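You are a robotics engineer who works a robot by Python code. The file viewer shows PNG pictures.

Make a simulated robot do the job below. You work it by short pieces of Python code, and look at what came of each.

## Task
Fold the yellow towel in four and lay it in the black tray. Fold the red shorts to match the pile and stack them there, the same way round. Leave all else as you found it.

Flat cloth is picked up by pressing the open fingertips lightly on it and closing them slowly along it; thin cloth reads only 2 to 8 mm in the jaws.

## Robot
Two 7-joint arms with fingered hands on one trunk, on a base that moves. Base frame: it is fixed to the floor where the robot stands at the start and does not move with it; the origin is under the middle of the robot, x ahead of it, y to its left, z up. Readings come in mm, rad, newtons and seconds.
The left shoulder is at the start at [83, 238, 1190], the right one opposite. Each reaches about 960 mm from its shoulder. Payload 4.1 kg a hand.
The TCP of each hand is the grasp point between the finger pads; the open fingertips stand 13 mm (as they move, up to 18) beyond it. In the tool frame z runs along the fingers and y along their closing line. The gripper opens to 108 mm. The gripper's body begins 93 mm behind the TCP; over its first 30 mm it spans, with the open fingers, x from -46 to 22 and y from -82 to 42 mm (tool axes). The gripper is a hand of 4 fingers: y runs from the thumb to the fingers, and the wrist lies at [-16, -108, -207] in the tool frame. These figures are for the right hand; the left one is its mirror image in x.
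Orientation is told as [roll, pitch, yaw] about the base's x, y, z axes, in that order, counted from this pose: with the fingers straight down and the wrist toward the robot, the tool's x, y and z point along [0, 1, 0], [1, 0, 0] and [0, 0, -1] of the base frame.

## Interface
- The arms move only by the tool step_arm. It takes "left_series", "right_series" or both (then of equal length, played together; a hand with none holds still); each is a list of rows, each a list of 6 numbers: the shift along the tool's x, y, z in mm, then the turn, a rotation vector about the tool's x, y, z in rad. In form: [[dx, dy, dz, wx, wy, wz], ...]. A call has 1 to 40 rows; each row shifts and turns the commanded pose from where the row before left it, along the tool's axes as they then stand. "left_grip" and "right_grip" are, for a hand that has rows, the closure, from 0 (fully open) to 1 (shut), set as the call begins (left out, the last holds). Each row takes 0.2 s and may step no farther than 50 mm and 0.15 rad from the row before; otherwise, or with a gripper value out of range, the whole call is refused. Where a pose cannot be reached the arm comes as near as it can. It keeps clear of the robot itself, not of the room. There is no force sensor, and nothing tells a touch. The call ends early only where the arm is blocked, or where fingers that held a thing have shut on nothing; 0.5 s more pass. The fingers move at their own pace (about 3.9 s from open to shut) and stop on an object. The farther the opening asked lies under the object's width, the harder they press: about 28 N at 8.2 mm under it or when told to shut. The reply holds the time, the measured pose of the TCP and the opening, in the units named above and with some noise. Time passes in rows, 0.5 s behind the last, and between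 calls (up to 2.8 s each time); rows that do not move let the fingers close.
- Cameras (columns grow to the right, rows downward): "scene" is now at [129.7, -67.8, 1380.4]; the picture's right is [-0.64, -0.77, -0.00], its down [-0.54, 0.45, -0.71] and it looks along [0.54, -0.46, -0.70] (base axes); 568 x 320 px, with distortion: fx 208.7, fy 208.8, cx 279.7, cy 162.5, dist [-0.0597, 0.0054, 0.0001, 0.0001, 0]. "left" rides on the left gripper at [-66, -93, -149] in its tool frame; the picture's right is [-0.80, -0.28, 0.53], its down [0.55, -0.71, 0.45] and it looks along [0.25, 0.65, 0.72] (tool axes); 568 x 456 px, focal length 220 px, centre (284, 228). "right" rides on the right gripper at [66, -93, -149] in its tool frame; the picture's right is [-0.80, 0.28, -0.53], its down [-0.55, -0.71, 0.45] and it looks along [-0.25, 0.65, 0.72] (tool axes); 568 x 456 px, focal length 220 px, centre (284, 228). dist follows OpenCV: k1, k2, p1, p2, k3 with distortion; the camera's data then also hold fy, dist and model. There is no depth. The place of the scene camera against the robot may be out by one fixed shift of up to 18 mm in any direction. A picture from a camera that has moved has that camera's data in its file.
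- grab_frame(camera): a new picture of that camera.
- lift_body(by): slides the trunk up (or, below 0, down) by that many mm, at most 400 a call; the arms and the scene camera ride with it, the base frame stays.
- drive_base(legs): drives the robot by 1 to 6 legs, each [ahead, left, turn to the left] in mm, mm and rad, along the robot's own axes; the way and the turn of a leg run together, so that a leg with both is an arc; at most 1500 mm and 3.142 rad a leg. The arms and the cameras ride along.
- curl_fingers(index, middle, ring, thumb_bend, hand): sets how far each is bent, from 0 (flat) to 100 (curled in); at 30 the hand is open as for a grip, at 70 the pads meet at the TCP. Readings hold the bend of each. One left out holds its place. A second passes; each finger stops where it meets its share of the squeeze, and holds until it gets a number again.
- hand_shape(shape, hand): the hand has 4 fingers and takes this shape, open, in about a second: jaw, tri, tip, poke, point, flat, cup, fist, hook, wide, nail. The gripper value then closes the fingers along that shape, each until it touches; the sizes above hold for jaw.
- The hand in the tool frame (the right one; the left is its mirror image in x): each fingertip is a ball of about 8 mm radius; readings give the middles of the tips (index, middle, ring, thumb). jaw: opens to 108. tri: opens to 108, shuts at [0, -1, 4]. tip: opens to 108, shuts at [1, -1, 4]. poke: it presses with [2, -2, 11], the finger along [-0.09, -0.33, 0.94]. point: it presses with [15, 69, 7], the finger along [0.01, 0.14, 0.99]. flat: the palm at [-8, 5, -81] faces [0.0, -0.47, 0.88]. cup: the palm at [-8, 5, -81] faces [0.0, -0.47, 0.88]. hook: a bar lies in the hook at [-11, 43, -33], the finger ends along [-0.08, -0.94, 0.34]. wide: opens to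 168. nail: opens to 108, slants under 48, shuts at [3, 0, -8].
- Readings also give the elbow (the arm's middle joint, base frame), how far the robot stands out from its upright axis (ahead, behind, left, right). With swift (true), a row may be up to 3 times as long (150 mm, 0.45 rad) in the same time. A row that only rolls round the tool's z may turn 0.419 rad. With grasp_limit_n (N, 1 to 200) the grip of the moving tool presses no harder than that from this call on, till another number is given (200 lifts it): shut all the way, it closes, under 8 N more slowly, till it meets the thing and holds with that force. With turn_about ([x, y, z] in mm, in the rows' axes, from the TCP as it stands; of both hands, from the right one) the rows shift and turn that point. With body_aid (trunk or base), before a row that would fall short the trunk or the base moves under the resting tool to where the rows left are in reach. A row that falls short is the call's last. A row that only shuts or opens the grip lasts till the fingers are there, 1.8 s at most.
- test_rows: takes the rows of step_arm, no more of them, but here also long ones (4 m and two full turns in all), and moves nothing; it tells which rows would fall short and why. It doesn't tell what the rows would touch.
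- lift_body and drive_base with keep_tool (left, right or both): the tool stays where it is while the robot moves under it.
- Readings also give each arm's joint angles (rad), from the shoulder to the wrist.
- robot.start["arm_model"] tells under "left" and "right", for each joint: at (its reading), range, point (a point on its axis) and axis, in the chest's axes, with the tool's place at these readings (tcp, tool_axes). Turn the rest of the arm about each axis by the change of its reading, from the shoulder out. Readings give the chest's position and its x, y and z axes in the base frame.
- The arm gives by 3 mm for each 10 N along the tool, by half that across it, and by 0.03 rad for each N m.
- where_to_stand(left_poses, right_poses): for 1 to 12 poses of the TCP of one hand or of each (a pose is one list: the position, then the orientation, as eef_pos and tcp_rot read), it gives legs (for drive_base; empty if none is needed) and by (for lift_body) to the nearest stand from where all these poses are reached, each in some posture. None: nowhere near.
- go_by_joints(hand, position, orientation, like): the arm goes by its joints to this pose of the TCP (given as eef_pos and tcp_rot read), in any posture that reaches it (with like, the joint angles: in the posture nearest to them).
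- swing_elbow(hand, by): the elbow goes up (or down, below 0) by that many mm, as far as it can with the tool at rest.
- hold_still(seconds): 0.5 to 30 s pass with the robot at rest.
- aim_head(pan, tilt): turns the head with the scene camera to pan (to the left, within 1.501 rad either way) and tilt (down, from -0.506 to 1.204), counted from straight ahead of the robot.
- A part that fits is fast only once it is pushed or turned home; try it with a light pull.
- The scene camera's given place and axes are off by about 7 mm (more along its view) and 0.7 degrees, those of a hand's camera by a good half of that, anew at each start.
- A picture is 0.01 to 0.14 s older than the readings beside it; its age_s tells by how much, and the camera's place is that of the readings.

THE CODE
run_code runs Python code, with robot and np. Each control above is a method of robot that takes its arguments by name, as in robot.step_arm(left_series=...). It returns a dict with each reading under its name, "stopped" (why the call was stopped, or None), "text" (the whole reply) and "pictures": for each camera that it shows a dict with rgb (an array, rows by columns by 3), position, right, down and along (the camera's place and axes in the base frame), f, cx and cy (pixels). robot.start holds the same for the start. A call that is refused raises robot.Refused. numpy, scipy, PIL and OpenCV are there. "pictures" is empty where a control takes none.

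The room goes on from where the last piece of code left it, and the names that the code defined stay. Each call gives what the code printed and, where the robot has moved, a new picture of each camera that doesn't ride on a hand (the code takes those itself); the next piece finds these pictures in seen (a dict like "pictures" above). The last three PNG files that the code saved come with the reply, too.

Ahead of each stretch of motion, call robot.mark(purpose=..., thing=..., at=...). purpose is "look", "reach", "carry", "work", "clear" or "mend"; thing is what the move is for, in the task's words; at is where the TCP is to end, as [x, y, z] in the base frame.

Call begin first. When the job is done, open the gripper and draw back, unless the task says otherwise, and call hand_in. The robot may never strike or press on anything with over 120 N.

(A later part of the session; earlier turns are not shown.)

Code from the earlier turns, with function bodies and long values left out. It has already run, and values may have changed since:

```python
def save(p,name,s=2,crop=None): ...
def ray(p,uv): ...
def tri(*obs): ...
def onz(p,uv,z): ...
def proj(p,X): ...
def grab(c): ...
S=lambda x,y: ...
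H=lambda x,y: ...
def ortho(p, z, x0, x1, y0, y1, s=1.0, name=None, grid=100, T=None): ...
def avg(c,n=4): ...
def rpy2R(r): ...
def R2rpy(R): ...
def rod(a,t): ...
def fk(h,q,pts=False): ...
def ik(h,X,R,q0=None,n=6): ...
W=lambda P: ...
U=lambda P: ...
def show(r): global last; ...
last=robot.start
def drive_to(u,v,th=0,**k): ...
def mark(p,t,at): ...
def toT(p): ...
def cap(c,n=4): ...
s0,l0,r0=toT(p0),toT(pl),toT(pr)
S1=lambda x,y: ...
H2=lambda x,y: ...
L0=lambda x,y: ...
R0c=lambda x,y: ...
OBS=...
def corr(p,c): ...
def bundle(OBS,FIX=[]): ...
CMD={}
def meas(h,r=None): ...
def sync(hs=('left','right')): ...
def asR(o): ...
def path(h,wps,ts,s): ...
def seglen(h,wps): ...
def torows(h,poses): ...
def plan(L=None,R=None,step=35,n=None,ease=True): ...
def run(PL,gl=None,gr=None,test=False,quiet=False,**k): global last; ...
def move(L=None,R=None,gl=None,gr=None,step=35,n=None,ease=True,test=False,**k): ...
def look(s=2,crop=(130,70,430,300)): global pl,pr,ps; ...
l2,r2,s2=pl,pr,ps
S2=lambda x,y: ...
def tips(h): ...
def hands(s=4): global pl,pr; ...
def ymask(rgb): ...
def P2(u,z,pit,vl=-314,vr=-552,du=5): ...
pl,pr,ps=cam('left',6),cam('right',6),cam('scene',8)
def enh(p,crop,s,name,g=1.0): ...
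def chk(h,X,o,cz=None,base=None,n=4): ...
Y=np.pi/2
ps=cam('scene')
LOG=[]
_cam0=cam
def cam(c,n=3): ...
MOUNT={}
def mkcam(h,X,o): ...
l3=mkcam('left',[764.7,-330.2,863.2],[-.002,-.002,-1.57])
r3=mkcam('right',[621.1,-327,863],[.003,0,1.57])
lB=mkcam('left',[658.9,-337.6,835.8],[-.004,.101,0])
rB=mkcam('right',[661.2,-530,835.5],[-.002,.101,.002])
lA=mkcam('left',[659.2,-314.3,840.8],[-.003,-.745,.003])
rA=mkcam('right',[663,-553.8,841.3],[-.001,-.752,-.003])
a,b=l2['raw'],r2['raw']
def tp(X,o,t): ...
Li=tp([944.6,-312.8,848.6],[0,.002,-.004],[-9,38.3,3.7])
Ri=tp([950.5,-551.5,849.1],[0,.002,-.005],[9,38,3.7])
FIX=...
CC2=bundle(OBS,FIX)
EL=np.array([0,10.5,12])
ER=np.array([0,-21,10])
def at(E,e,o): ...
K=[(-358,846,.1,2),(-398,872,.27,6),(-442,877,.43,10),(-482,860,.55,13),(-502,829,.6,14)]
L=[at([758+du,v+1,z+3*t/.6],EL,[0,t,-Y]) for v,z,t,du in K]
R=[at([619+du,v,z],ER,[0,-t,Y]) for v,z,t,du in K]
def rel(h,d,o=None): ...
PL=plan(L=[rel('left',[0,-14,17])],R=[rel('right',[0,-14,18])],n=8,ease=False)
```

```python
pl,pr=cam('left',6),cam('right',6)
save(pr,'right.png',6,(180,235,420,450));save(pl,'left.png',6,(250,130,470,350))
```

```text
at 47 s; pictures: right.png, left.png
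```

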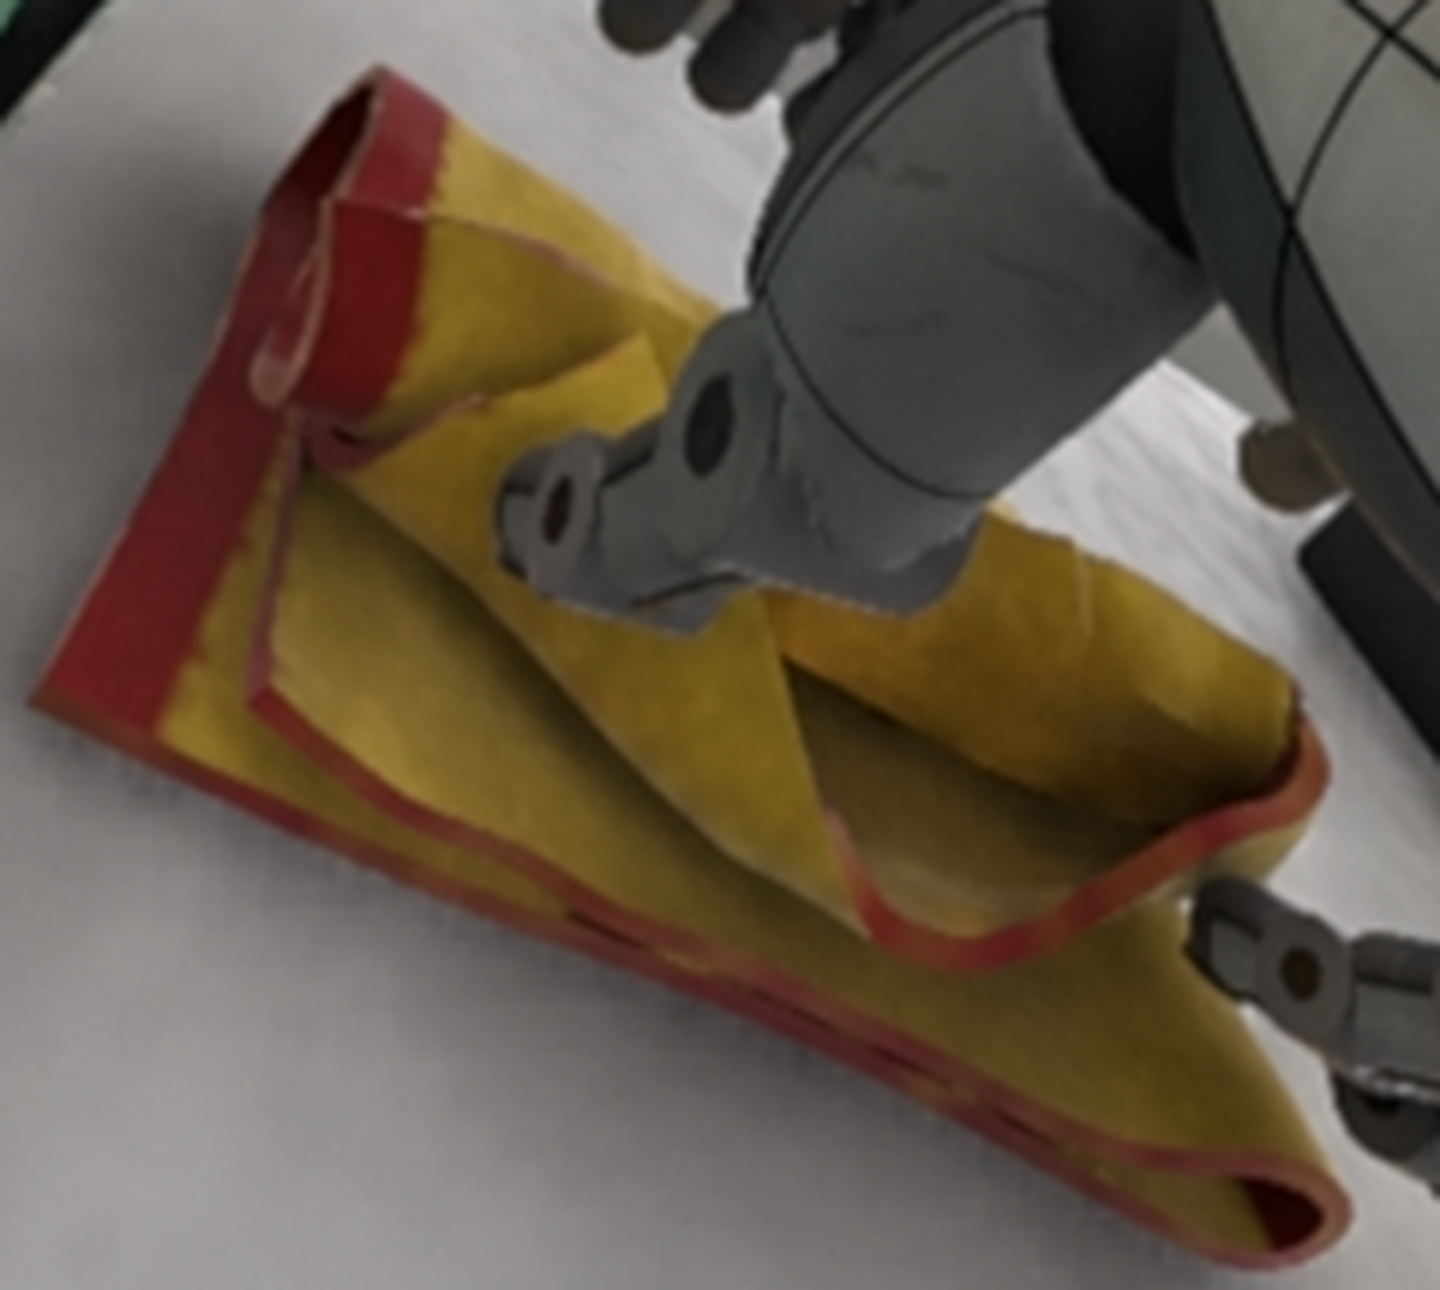

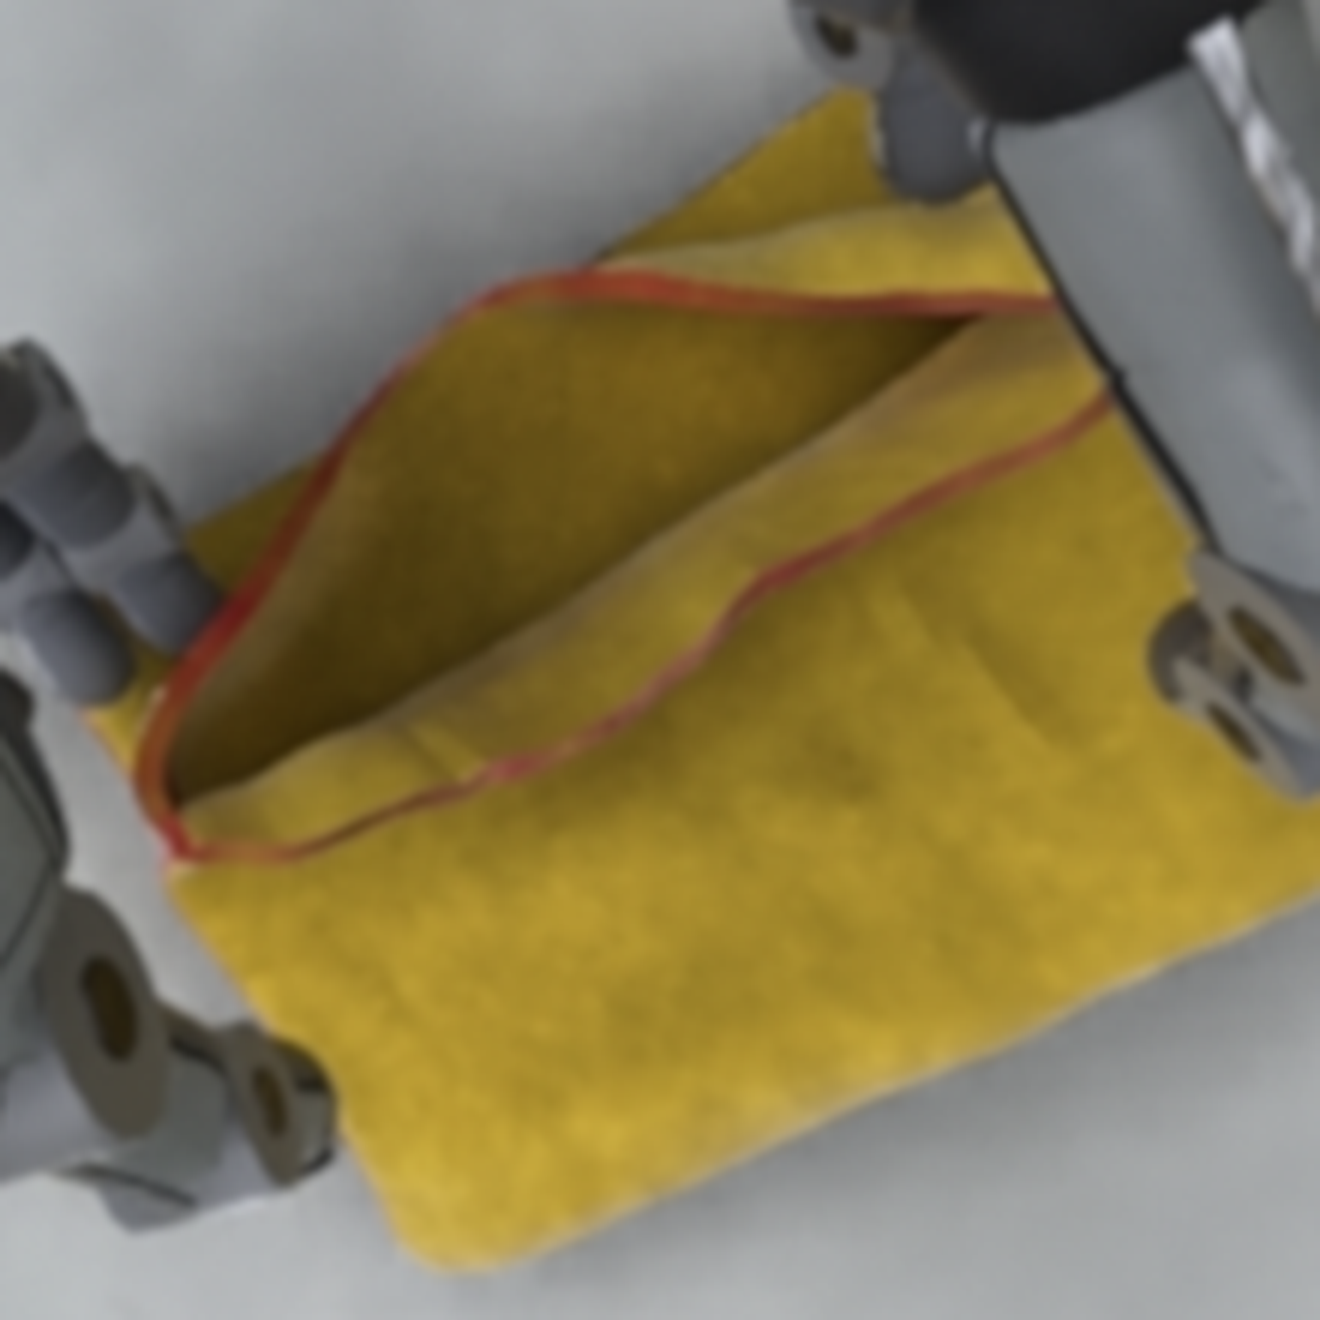

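```python
print(tri((pl,(250+160/6,130+830/6)),(pr,(180+1315/6,235+760/6))))
print(tri((pl,(250+530/6,130+285/6)),(pr,(180+930/6,235+950/6))))
mark('work','yellow towel',[768,-610,850])
L=[([765,-518,859],[0,.2,-Y]),([765,-550,848],[0,0,-Y]),([765,-612,843],[0,0,-Y])]
R=[([628,-512,859],[0,-.2,Y]),([626,-546,848],[0,0,Y]),([626,-610,843],[0,0,Y])]
r=move(L=L,R=R,step=22)
look();ortho(ps,815,520,900,-700,-170,2,'s.png',50);
```

```text
(array([ 778.3, -514.9,  855. ]), [2.1, 2.1])
(array([ 691.6, -557.6,  831.8]), [6.7, 6.7])
stopped None t 50.4 base [ 245.5 -446. ] -0.004 chest [ 248.2 -446.8 1284.2]
left [ 763.6 -609.8  843.6] [-0.002  0.003 -1.574] w 63.0 bend [47.0, 47.0, 47.0, 46.0] q [ 0.81  0.2  -1.08  1.61  0.97 -1.1  -0.26] elb [ 615.  -197.9 1034. ]
right [ 624.7 -608.3  843.7] [-0.    -0.005  1.57 ] w 63.3 bend [47.0, 47.0, 47.0, 46.0] q [ 0.86  1.19 -1.62  2.34  0.93 -0.52 -0.14] elb [  526.2 -1000.6  1208. ]
  err left [-1.4  2.2  0.6] [ 0.003  0.002 -0.004] w 63.0 [47.0, 47.0, 47.0, 46.0]
  err right [-1.3  1.7  0.7] [ 0.005 -0.    -0.   ] w 63.3 [47.0, 47.0, 47.0, 46.0]
at 50 s; pictures: scene, left.png, right.png, s.png
```

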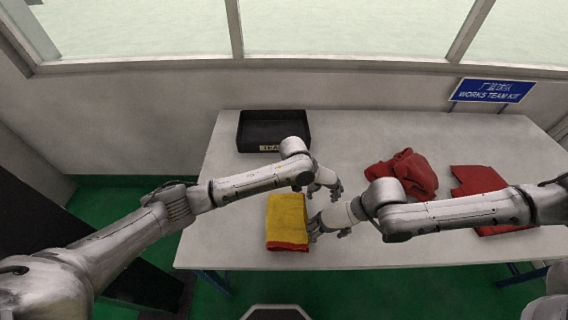

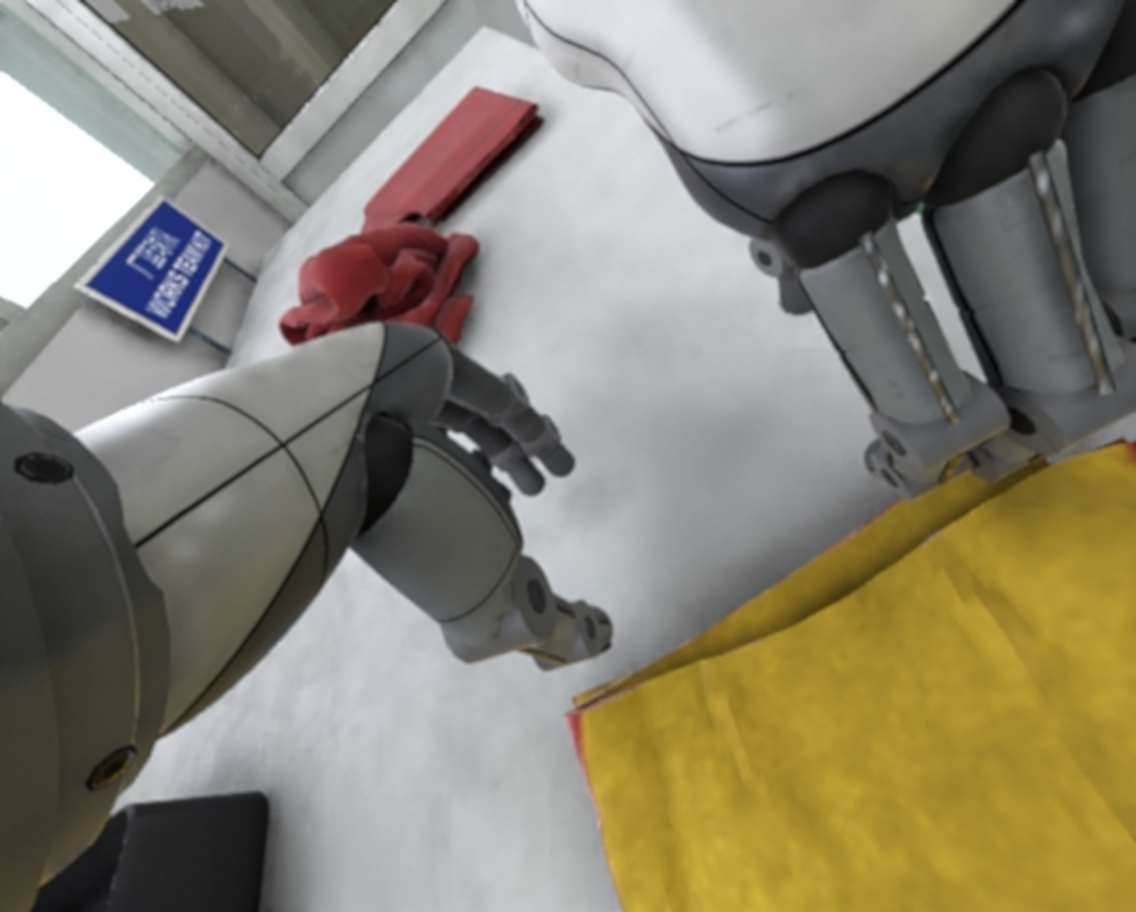

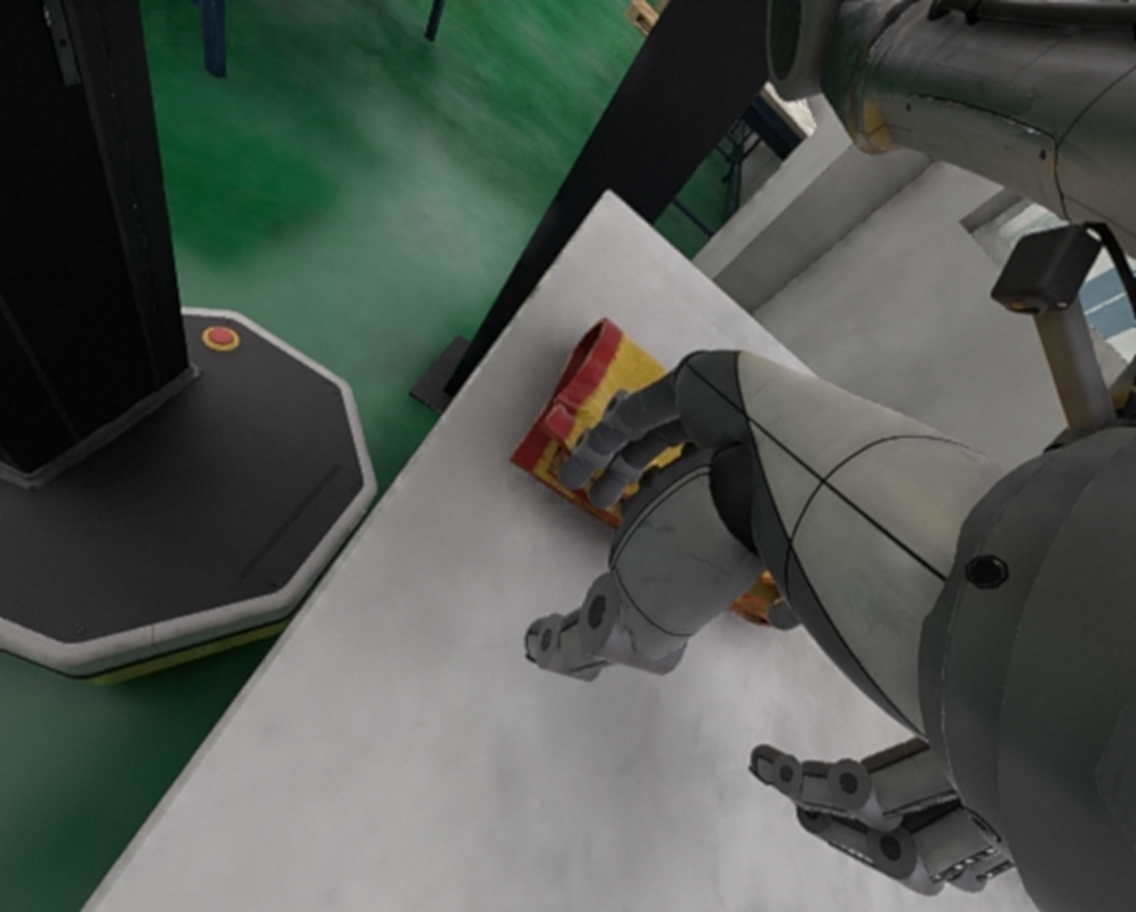

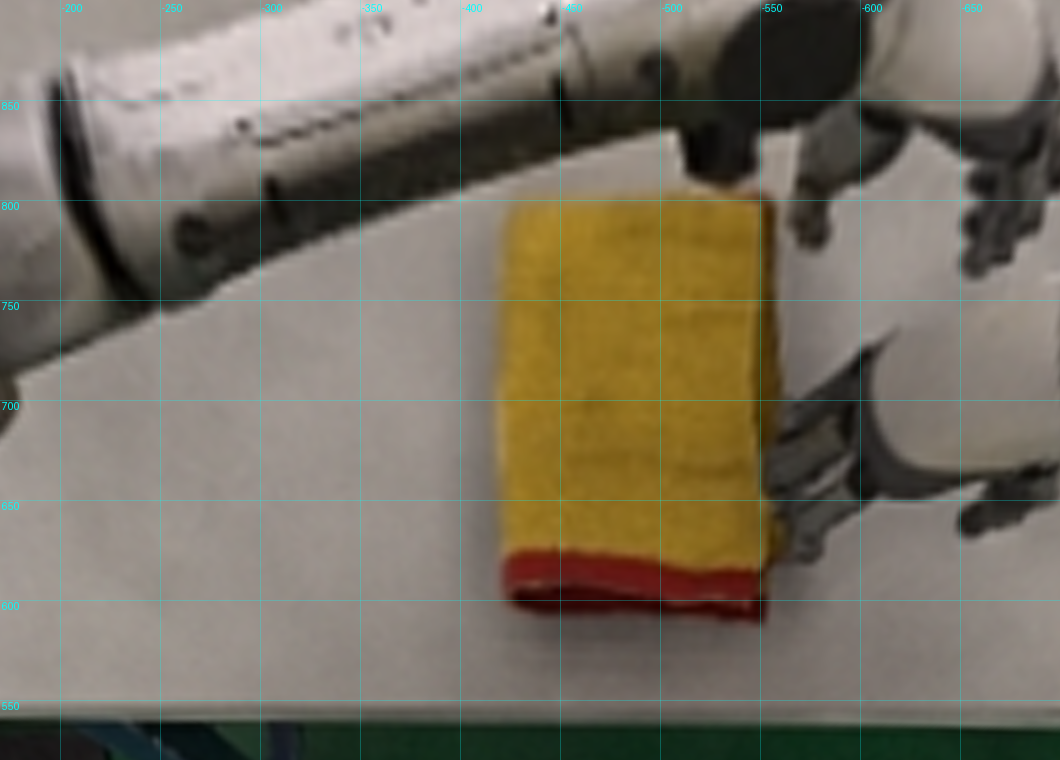

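```python
YL=-Y-.15
mark('reach','yellow towel',[768,-445,815])
L=[([766,-590,880],[0,-.05,-Y]),([768,-470,880],[0,-.15,YL]),([768,-445,852],[0,-.17,YL]),([768,-444,814],[0,-.17,YL])]
R=[([622,-620,875],[0,0,1.4]),([610,-620,890],[0,-.1,.7]),([605,-612,885],[0,-.15,.35]),([603,-605,880],[0,-.17,.2])]
r=move(L=L,R=R,step=35,gl=.53,gr=.53)
print(tips('left'));look();ortho(ps,815,520,900,-700,-170,2,'s.png',50);
```

```text
stopped None t 54.7 base [ 245.5 -446. ] -0.006 chest [ 246.7 -444.9 1284.9]
left [ 767.  -441.7  818.6] [ 0.002 -0.173 -1.717] w 51.0 bend [51.0, 51.0, 51.0, 51.0] q [ 0.63  0.56 -0.91  1.75  1.39 -1.03 -0.8 ] elb [ 566.5  -52.2 1031. ]
right [ 602.7 -603.2  880.2] [-0.003 -0.168  0.202] w 51.3 bend [52.0, 51.0, 51.0, 50.0] q [ 0.69  1.01 -1.91  2.51 -0.46 -1.5   1.81] elb [ 513.4 -973.8 1123. ]
  err left [-1.   2.3  4.6] [-0.003 -0.002  0.004] w 51.0 [51.0, 51.0, 51.0, 51.0]
  err right [-0.3  1.8  0.2] [-0.003  0.001  0.002] w 51.3 [52.0, 51.0, 51.0, 50.0]
[[ 754.6 -473.9  820.5]
 [ 771.6 -475.8  821. ]
 [ 787.8 -478.5  824.3]
 [ 775.1 -410.1  809.8]]
at 55 s; pictures: scene, left.png, right.png, s.png
```

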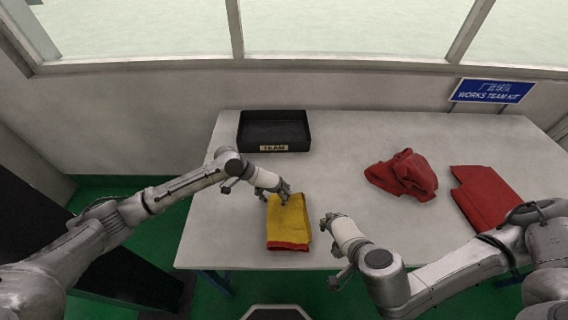

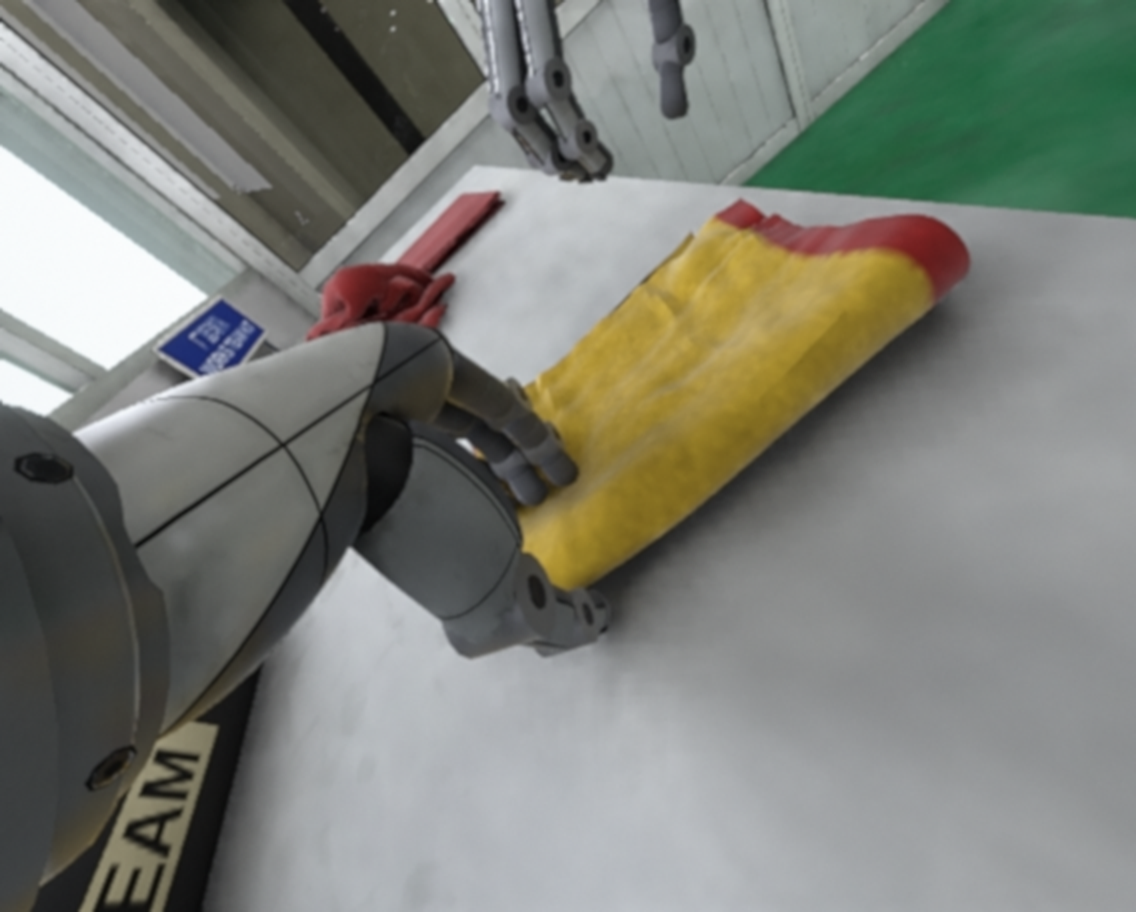

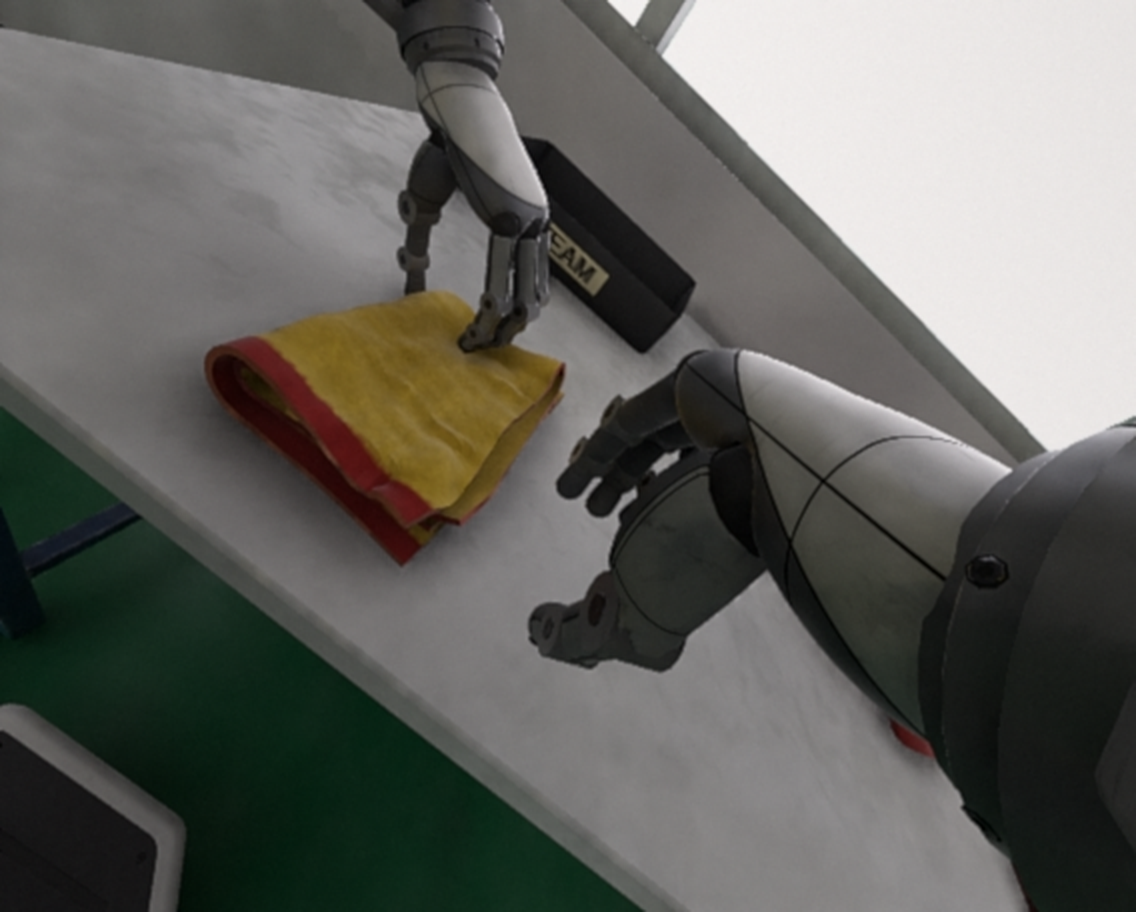

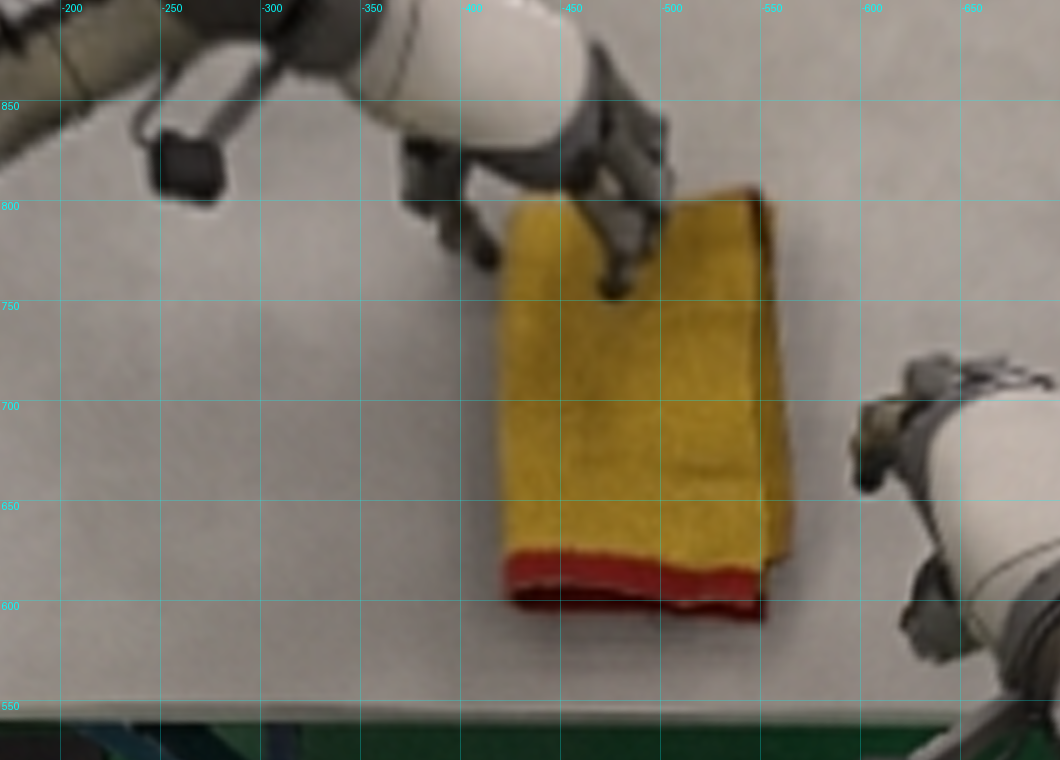

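```python
PL=plan(L=[([768,-444,814.5],[0,-.28,YL])],n=7,ease=False)
for h in PL: PL[h]+= [PL[h][-1]]*3
r=run(PL,gl=1,quiet=True,grasp_limit_n=14)
print(tips('left'));look();ortho(ps,815,520,900,-700,-170,2,'s.png',50);
```

```text
err left [-1.   1.1  4.6] [-0.006 -0.002  0.002] w 11.1 [66.0, 66.0, 70.0, 64.0]
[[ 754.8 -453.4  817.4]
 [ 775.4 -457.8  818.9]
 [ 793.2 -452.9  819.8]
 [ 768.9 -430.   812.4]]
at 57 s; pictures: scene, left.png, right.png, s.png
```

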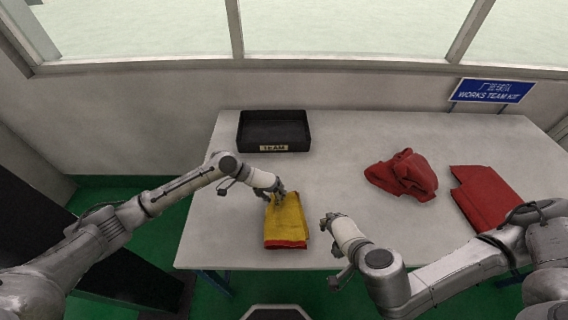

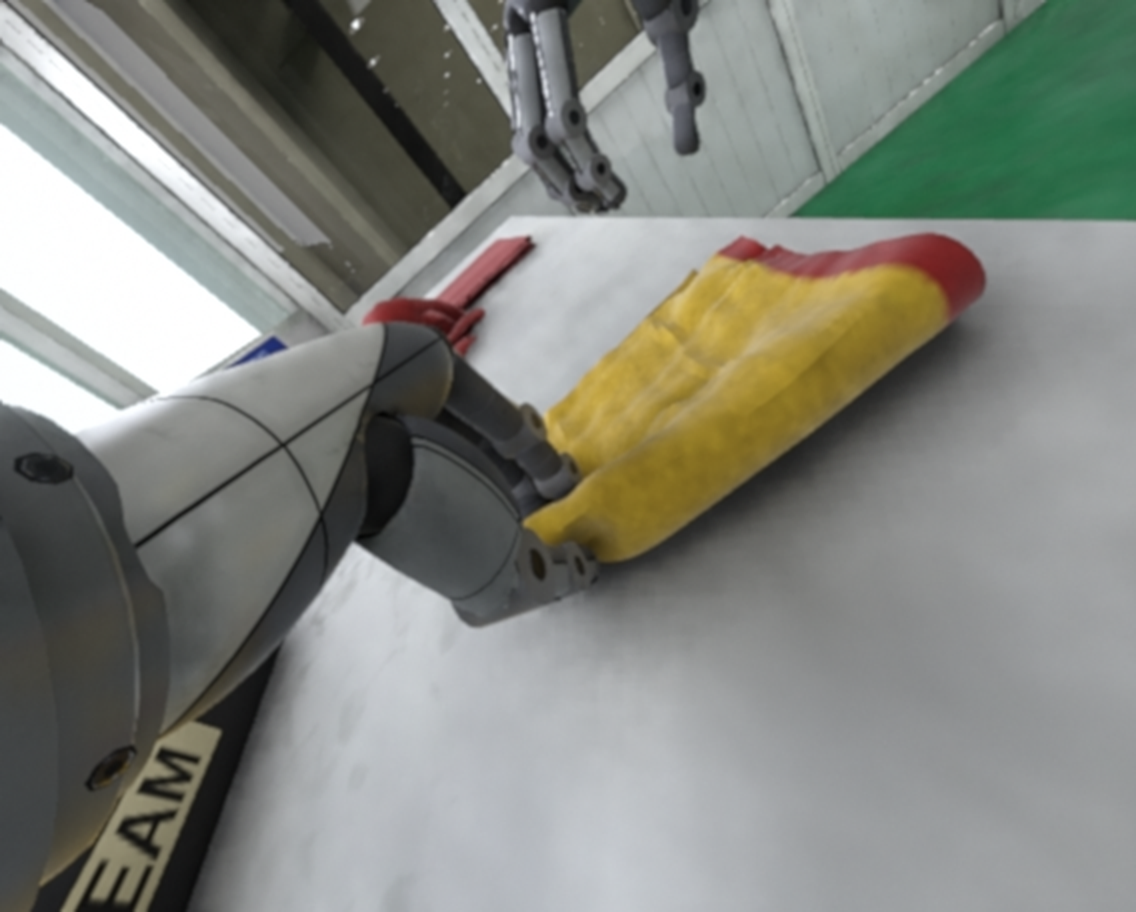

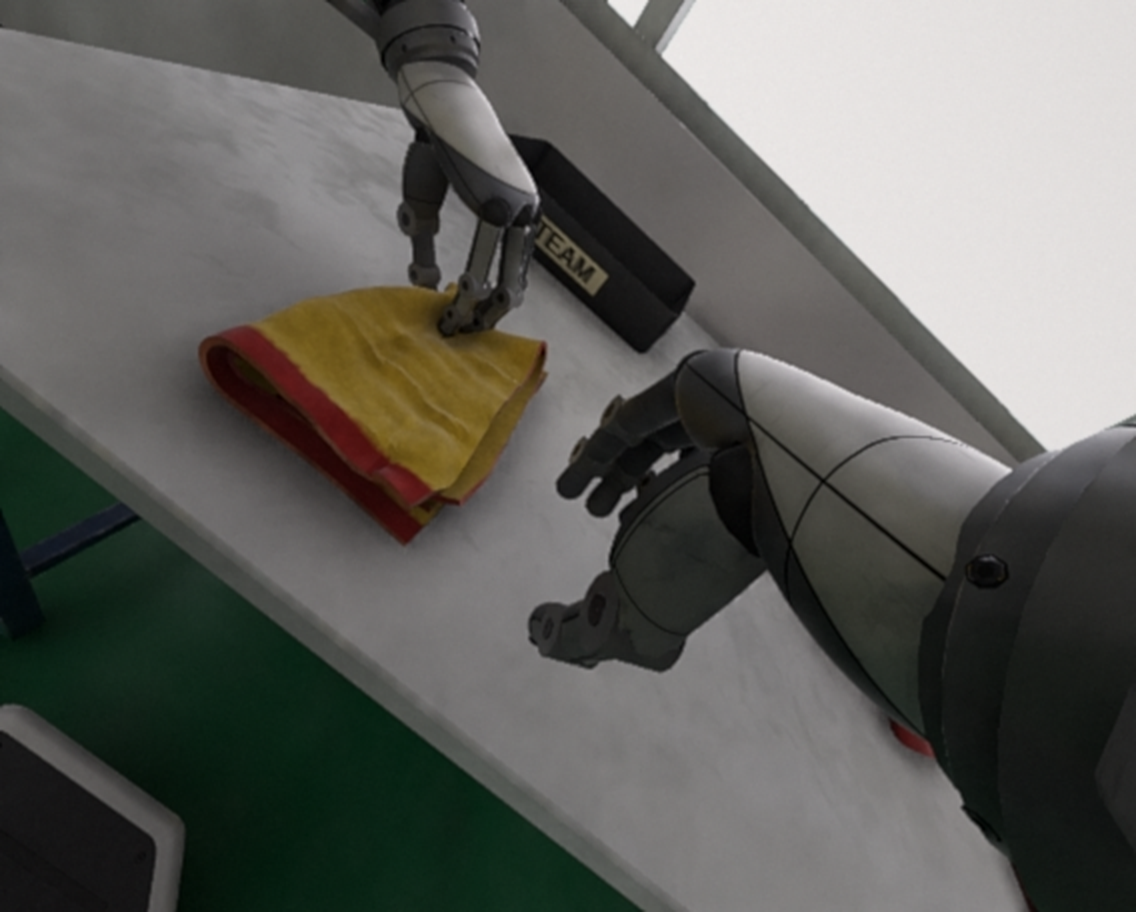

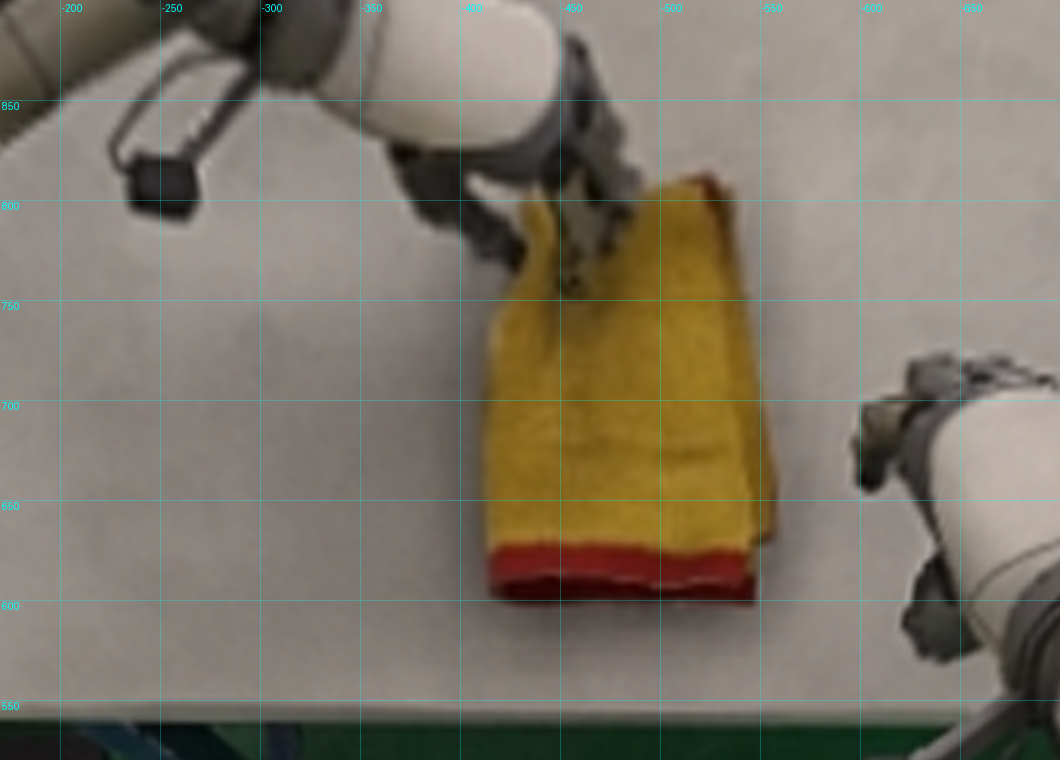

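```python
C=np.array([668,-455.]);S_=np.array([768,-444.]);A=1.51
def arc(t):
    c,s=np.cos(t),np.sin(t);d=S_-C
    return ([C[0]+c*d[0]-s*d[1],C[1]+s*d[0]+c*d[1],823],[0,-.28,YL+t])
L=[arc(t) for t in np.linspace(.02,A,6)]
R=[(np.array([603,-605,880])+np.array([55,10,5])*t,[0,-.17,.2]) for t in np.linspace(.02,1,6)]
mark('carry','yellow towel',L[-1][0])
r=move(L=L,R=R,step=36)
look();ortho(ps,818,520,900,-700,-170,2,'s.png',50);
```

```text
stopped None t 60.9 base [ 245.5 -446. ] -0.006 chest [ 246.  -445.5 1285.1]
left [ 661.4 -352.3  825. ] [-0.005 -0.276 -0.212] w 3.9 bend [67.0, 68.0, 71.0, 66.0] q [-0.32  0.18 -0.71  2.19 -0.45 -0.98  0.48] elb [ 211.1 -162.9  917. ]
right [ 658.3 -594.   885.9] [-0.003 -0.168  0.202] w 51.3 bend [52.0, 51.0, 51.0, 50.0] q [ 0.79  1.   -1.83  2.44 -0.29 -1.42  1.81] elb [ 542.6 -964.7 1144. ]
  err left [-1.7  2.2  2. ] [-0.004  0.005 -0.002] w 3.9 [67.0, 68.0, 71.0, 66.0]
  err right [0.3 1.  0.9] [-0.003  0.001  0.002] w 51.3 [52.0, 51.0, 51.0, 50.0]
at 61 s; pictures: scene, left.png, right.png, s.png
```

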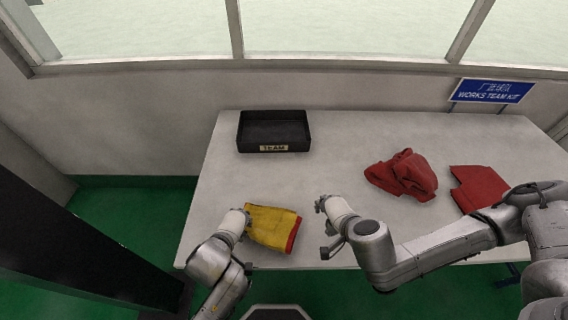

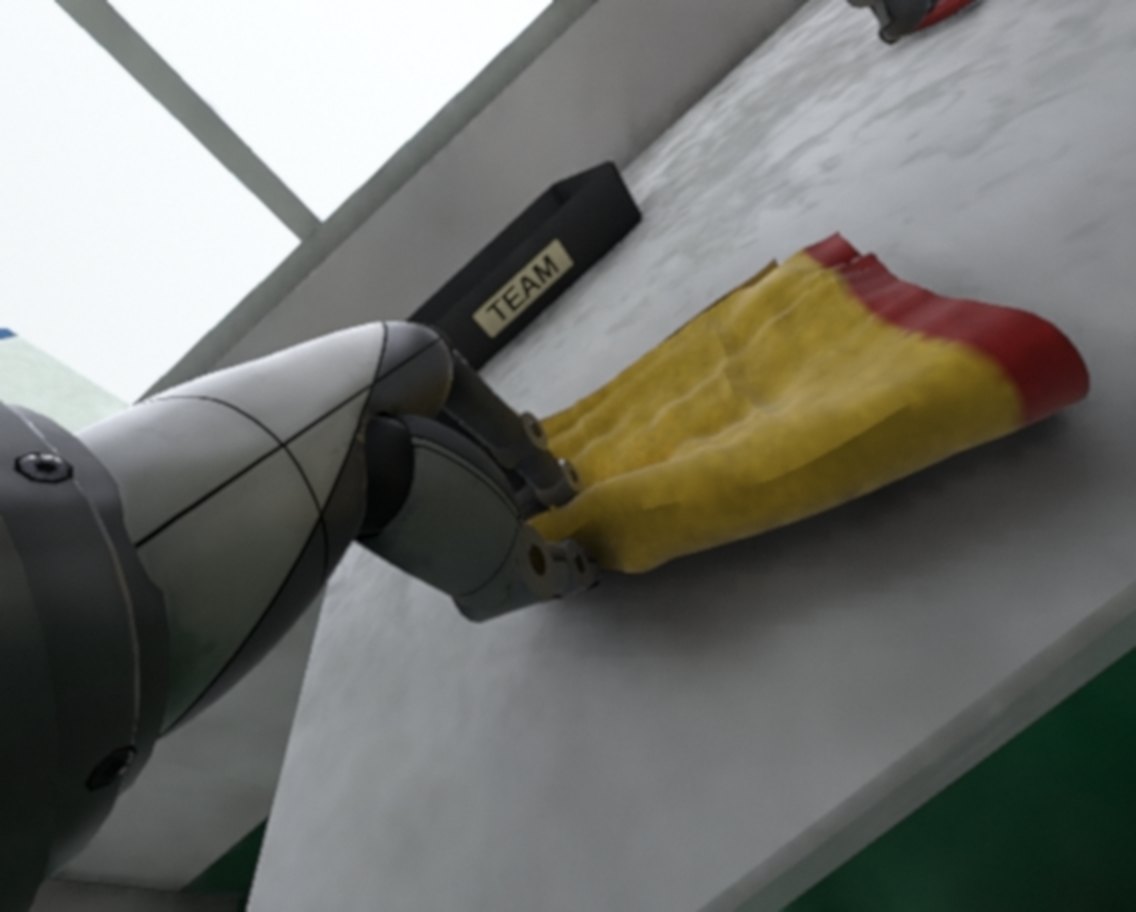

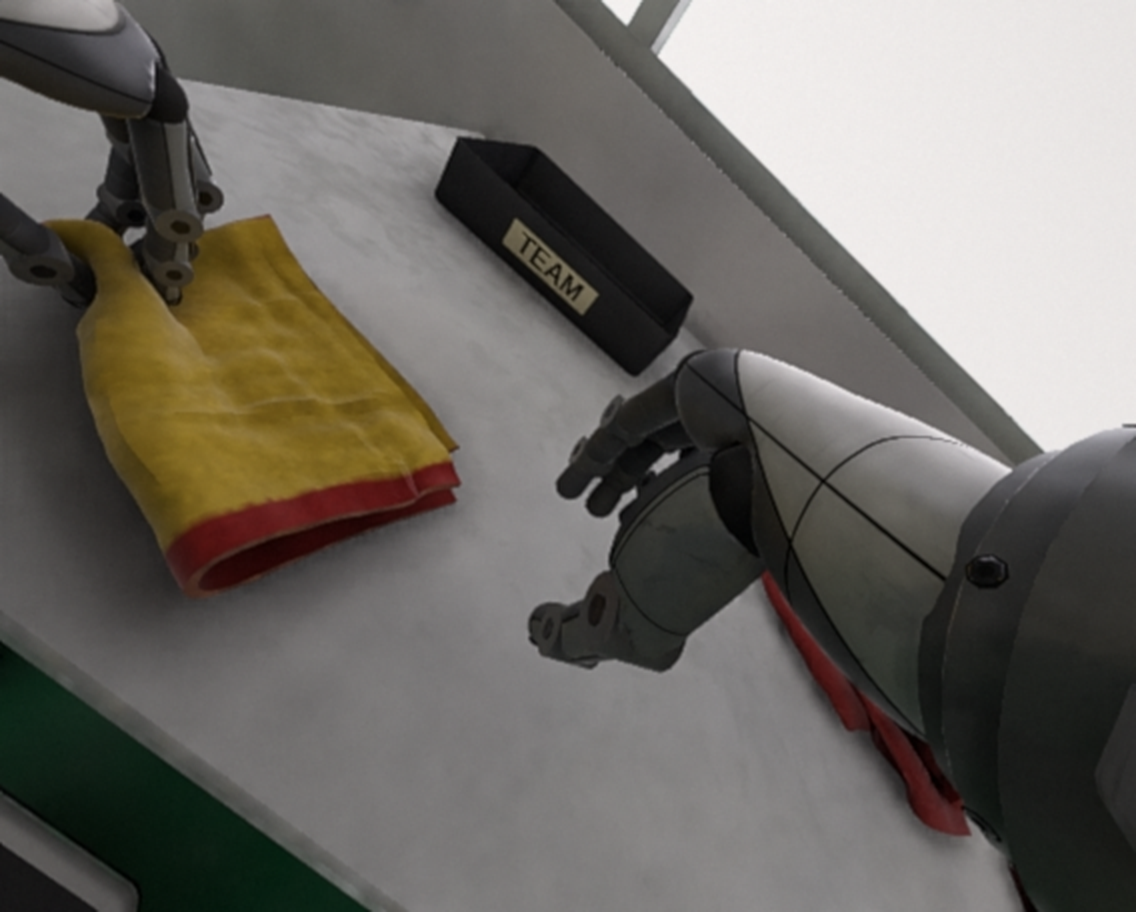

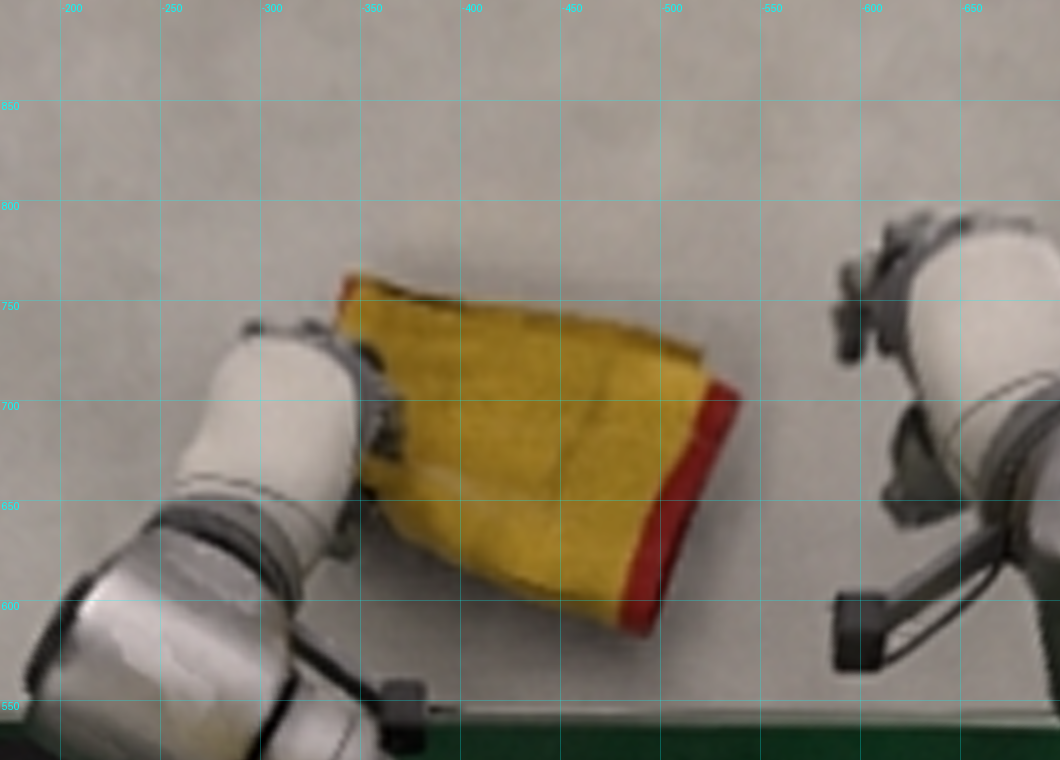

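```python
mark('reach','yellow towel',[611,-470,814])
R=[([620,-500,880],[0,-.16,.27]),([611,-470,855],[0,-.16,.27]),([611,-470,814.5],[0,-.16,.27])]
r=move(R=R,step=35,gr=.44)
print(tips('right'));look();ortho(ps,818,520,900,-700,-170,2,'s.png',50);
```

```text
stopped None t 63.0 base [ 245.5 -446.1] -0.006 chest [ 245.2 -445.1 1286.1]
left [ 661.1 -351.9  824.8] [-0.003 -0.276 -0.214] w 3.9 bend [67.0, 68.0, 71.0, 66.0] q [-0.32  0.18 -0.71  2.18 -0.45 -0.98  0.48] elb [ 211.  -161.9  918. ]
right [ 611.1 -467.7  818.6] [ 0.002 -0.162  0.269] w 58.5 bend [48.0, 47.0, 48.0, 48.0] q [ 0.73  0.58 -1.89  2.22 -0.32 -1.59  1.81] elb [ 569.  -842.2 1040. ]
  err right [0.1 2.3 4.1] [ 0.002 -0.001 -0.001] w 58.5 [48.0, 47.0, 48.0, 48.0]
[[ 645.8 -450.3  820.7]
 [ 650.4 -467.5  820.5]
 [ 655.2 -484.9  824.6]
 [ 577.7 -481.1  810.6]]
at 63 s; pictures: scene, left.png, right.png, s.png
```

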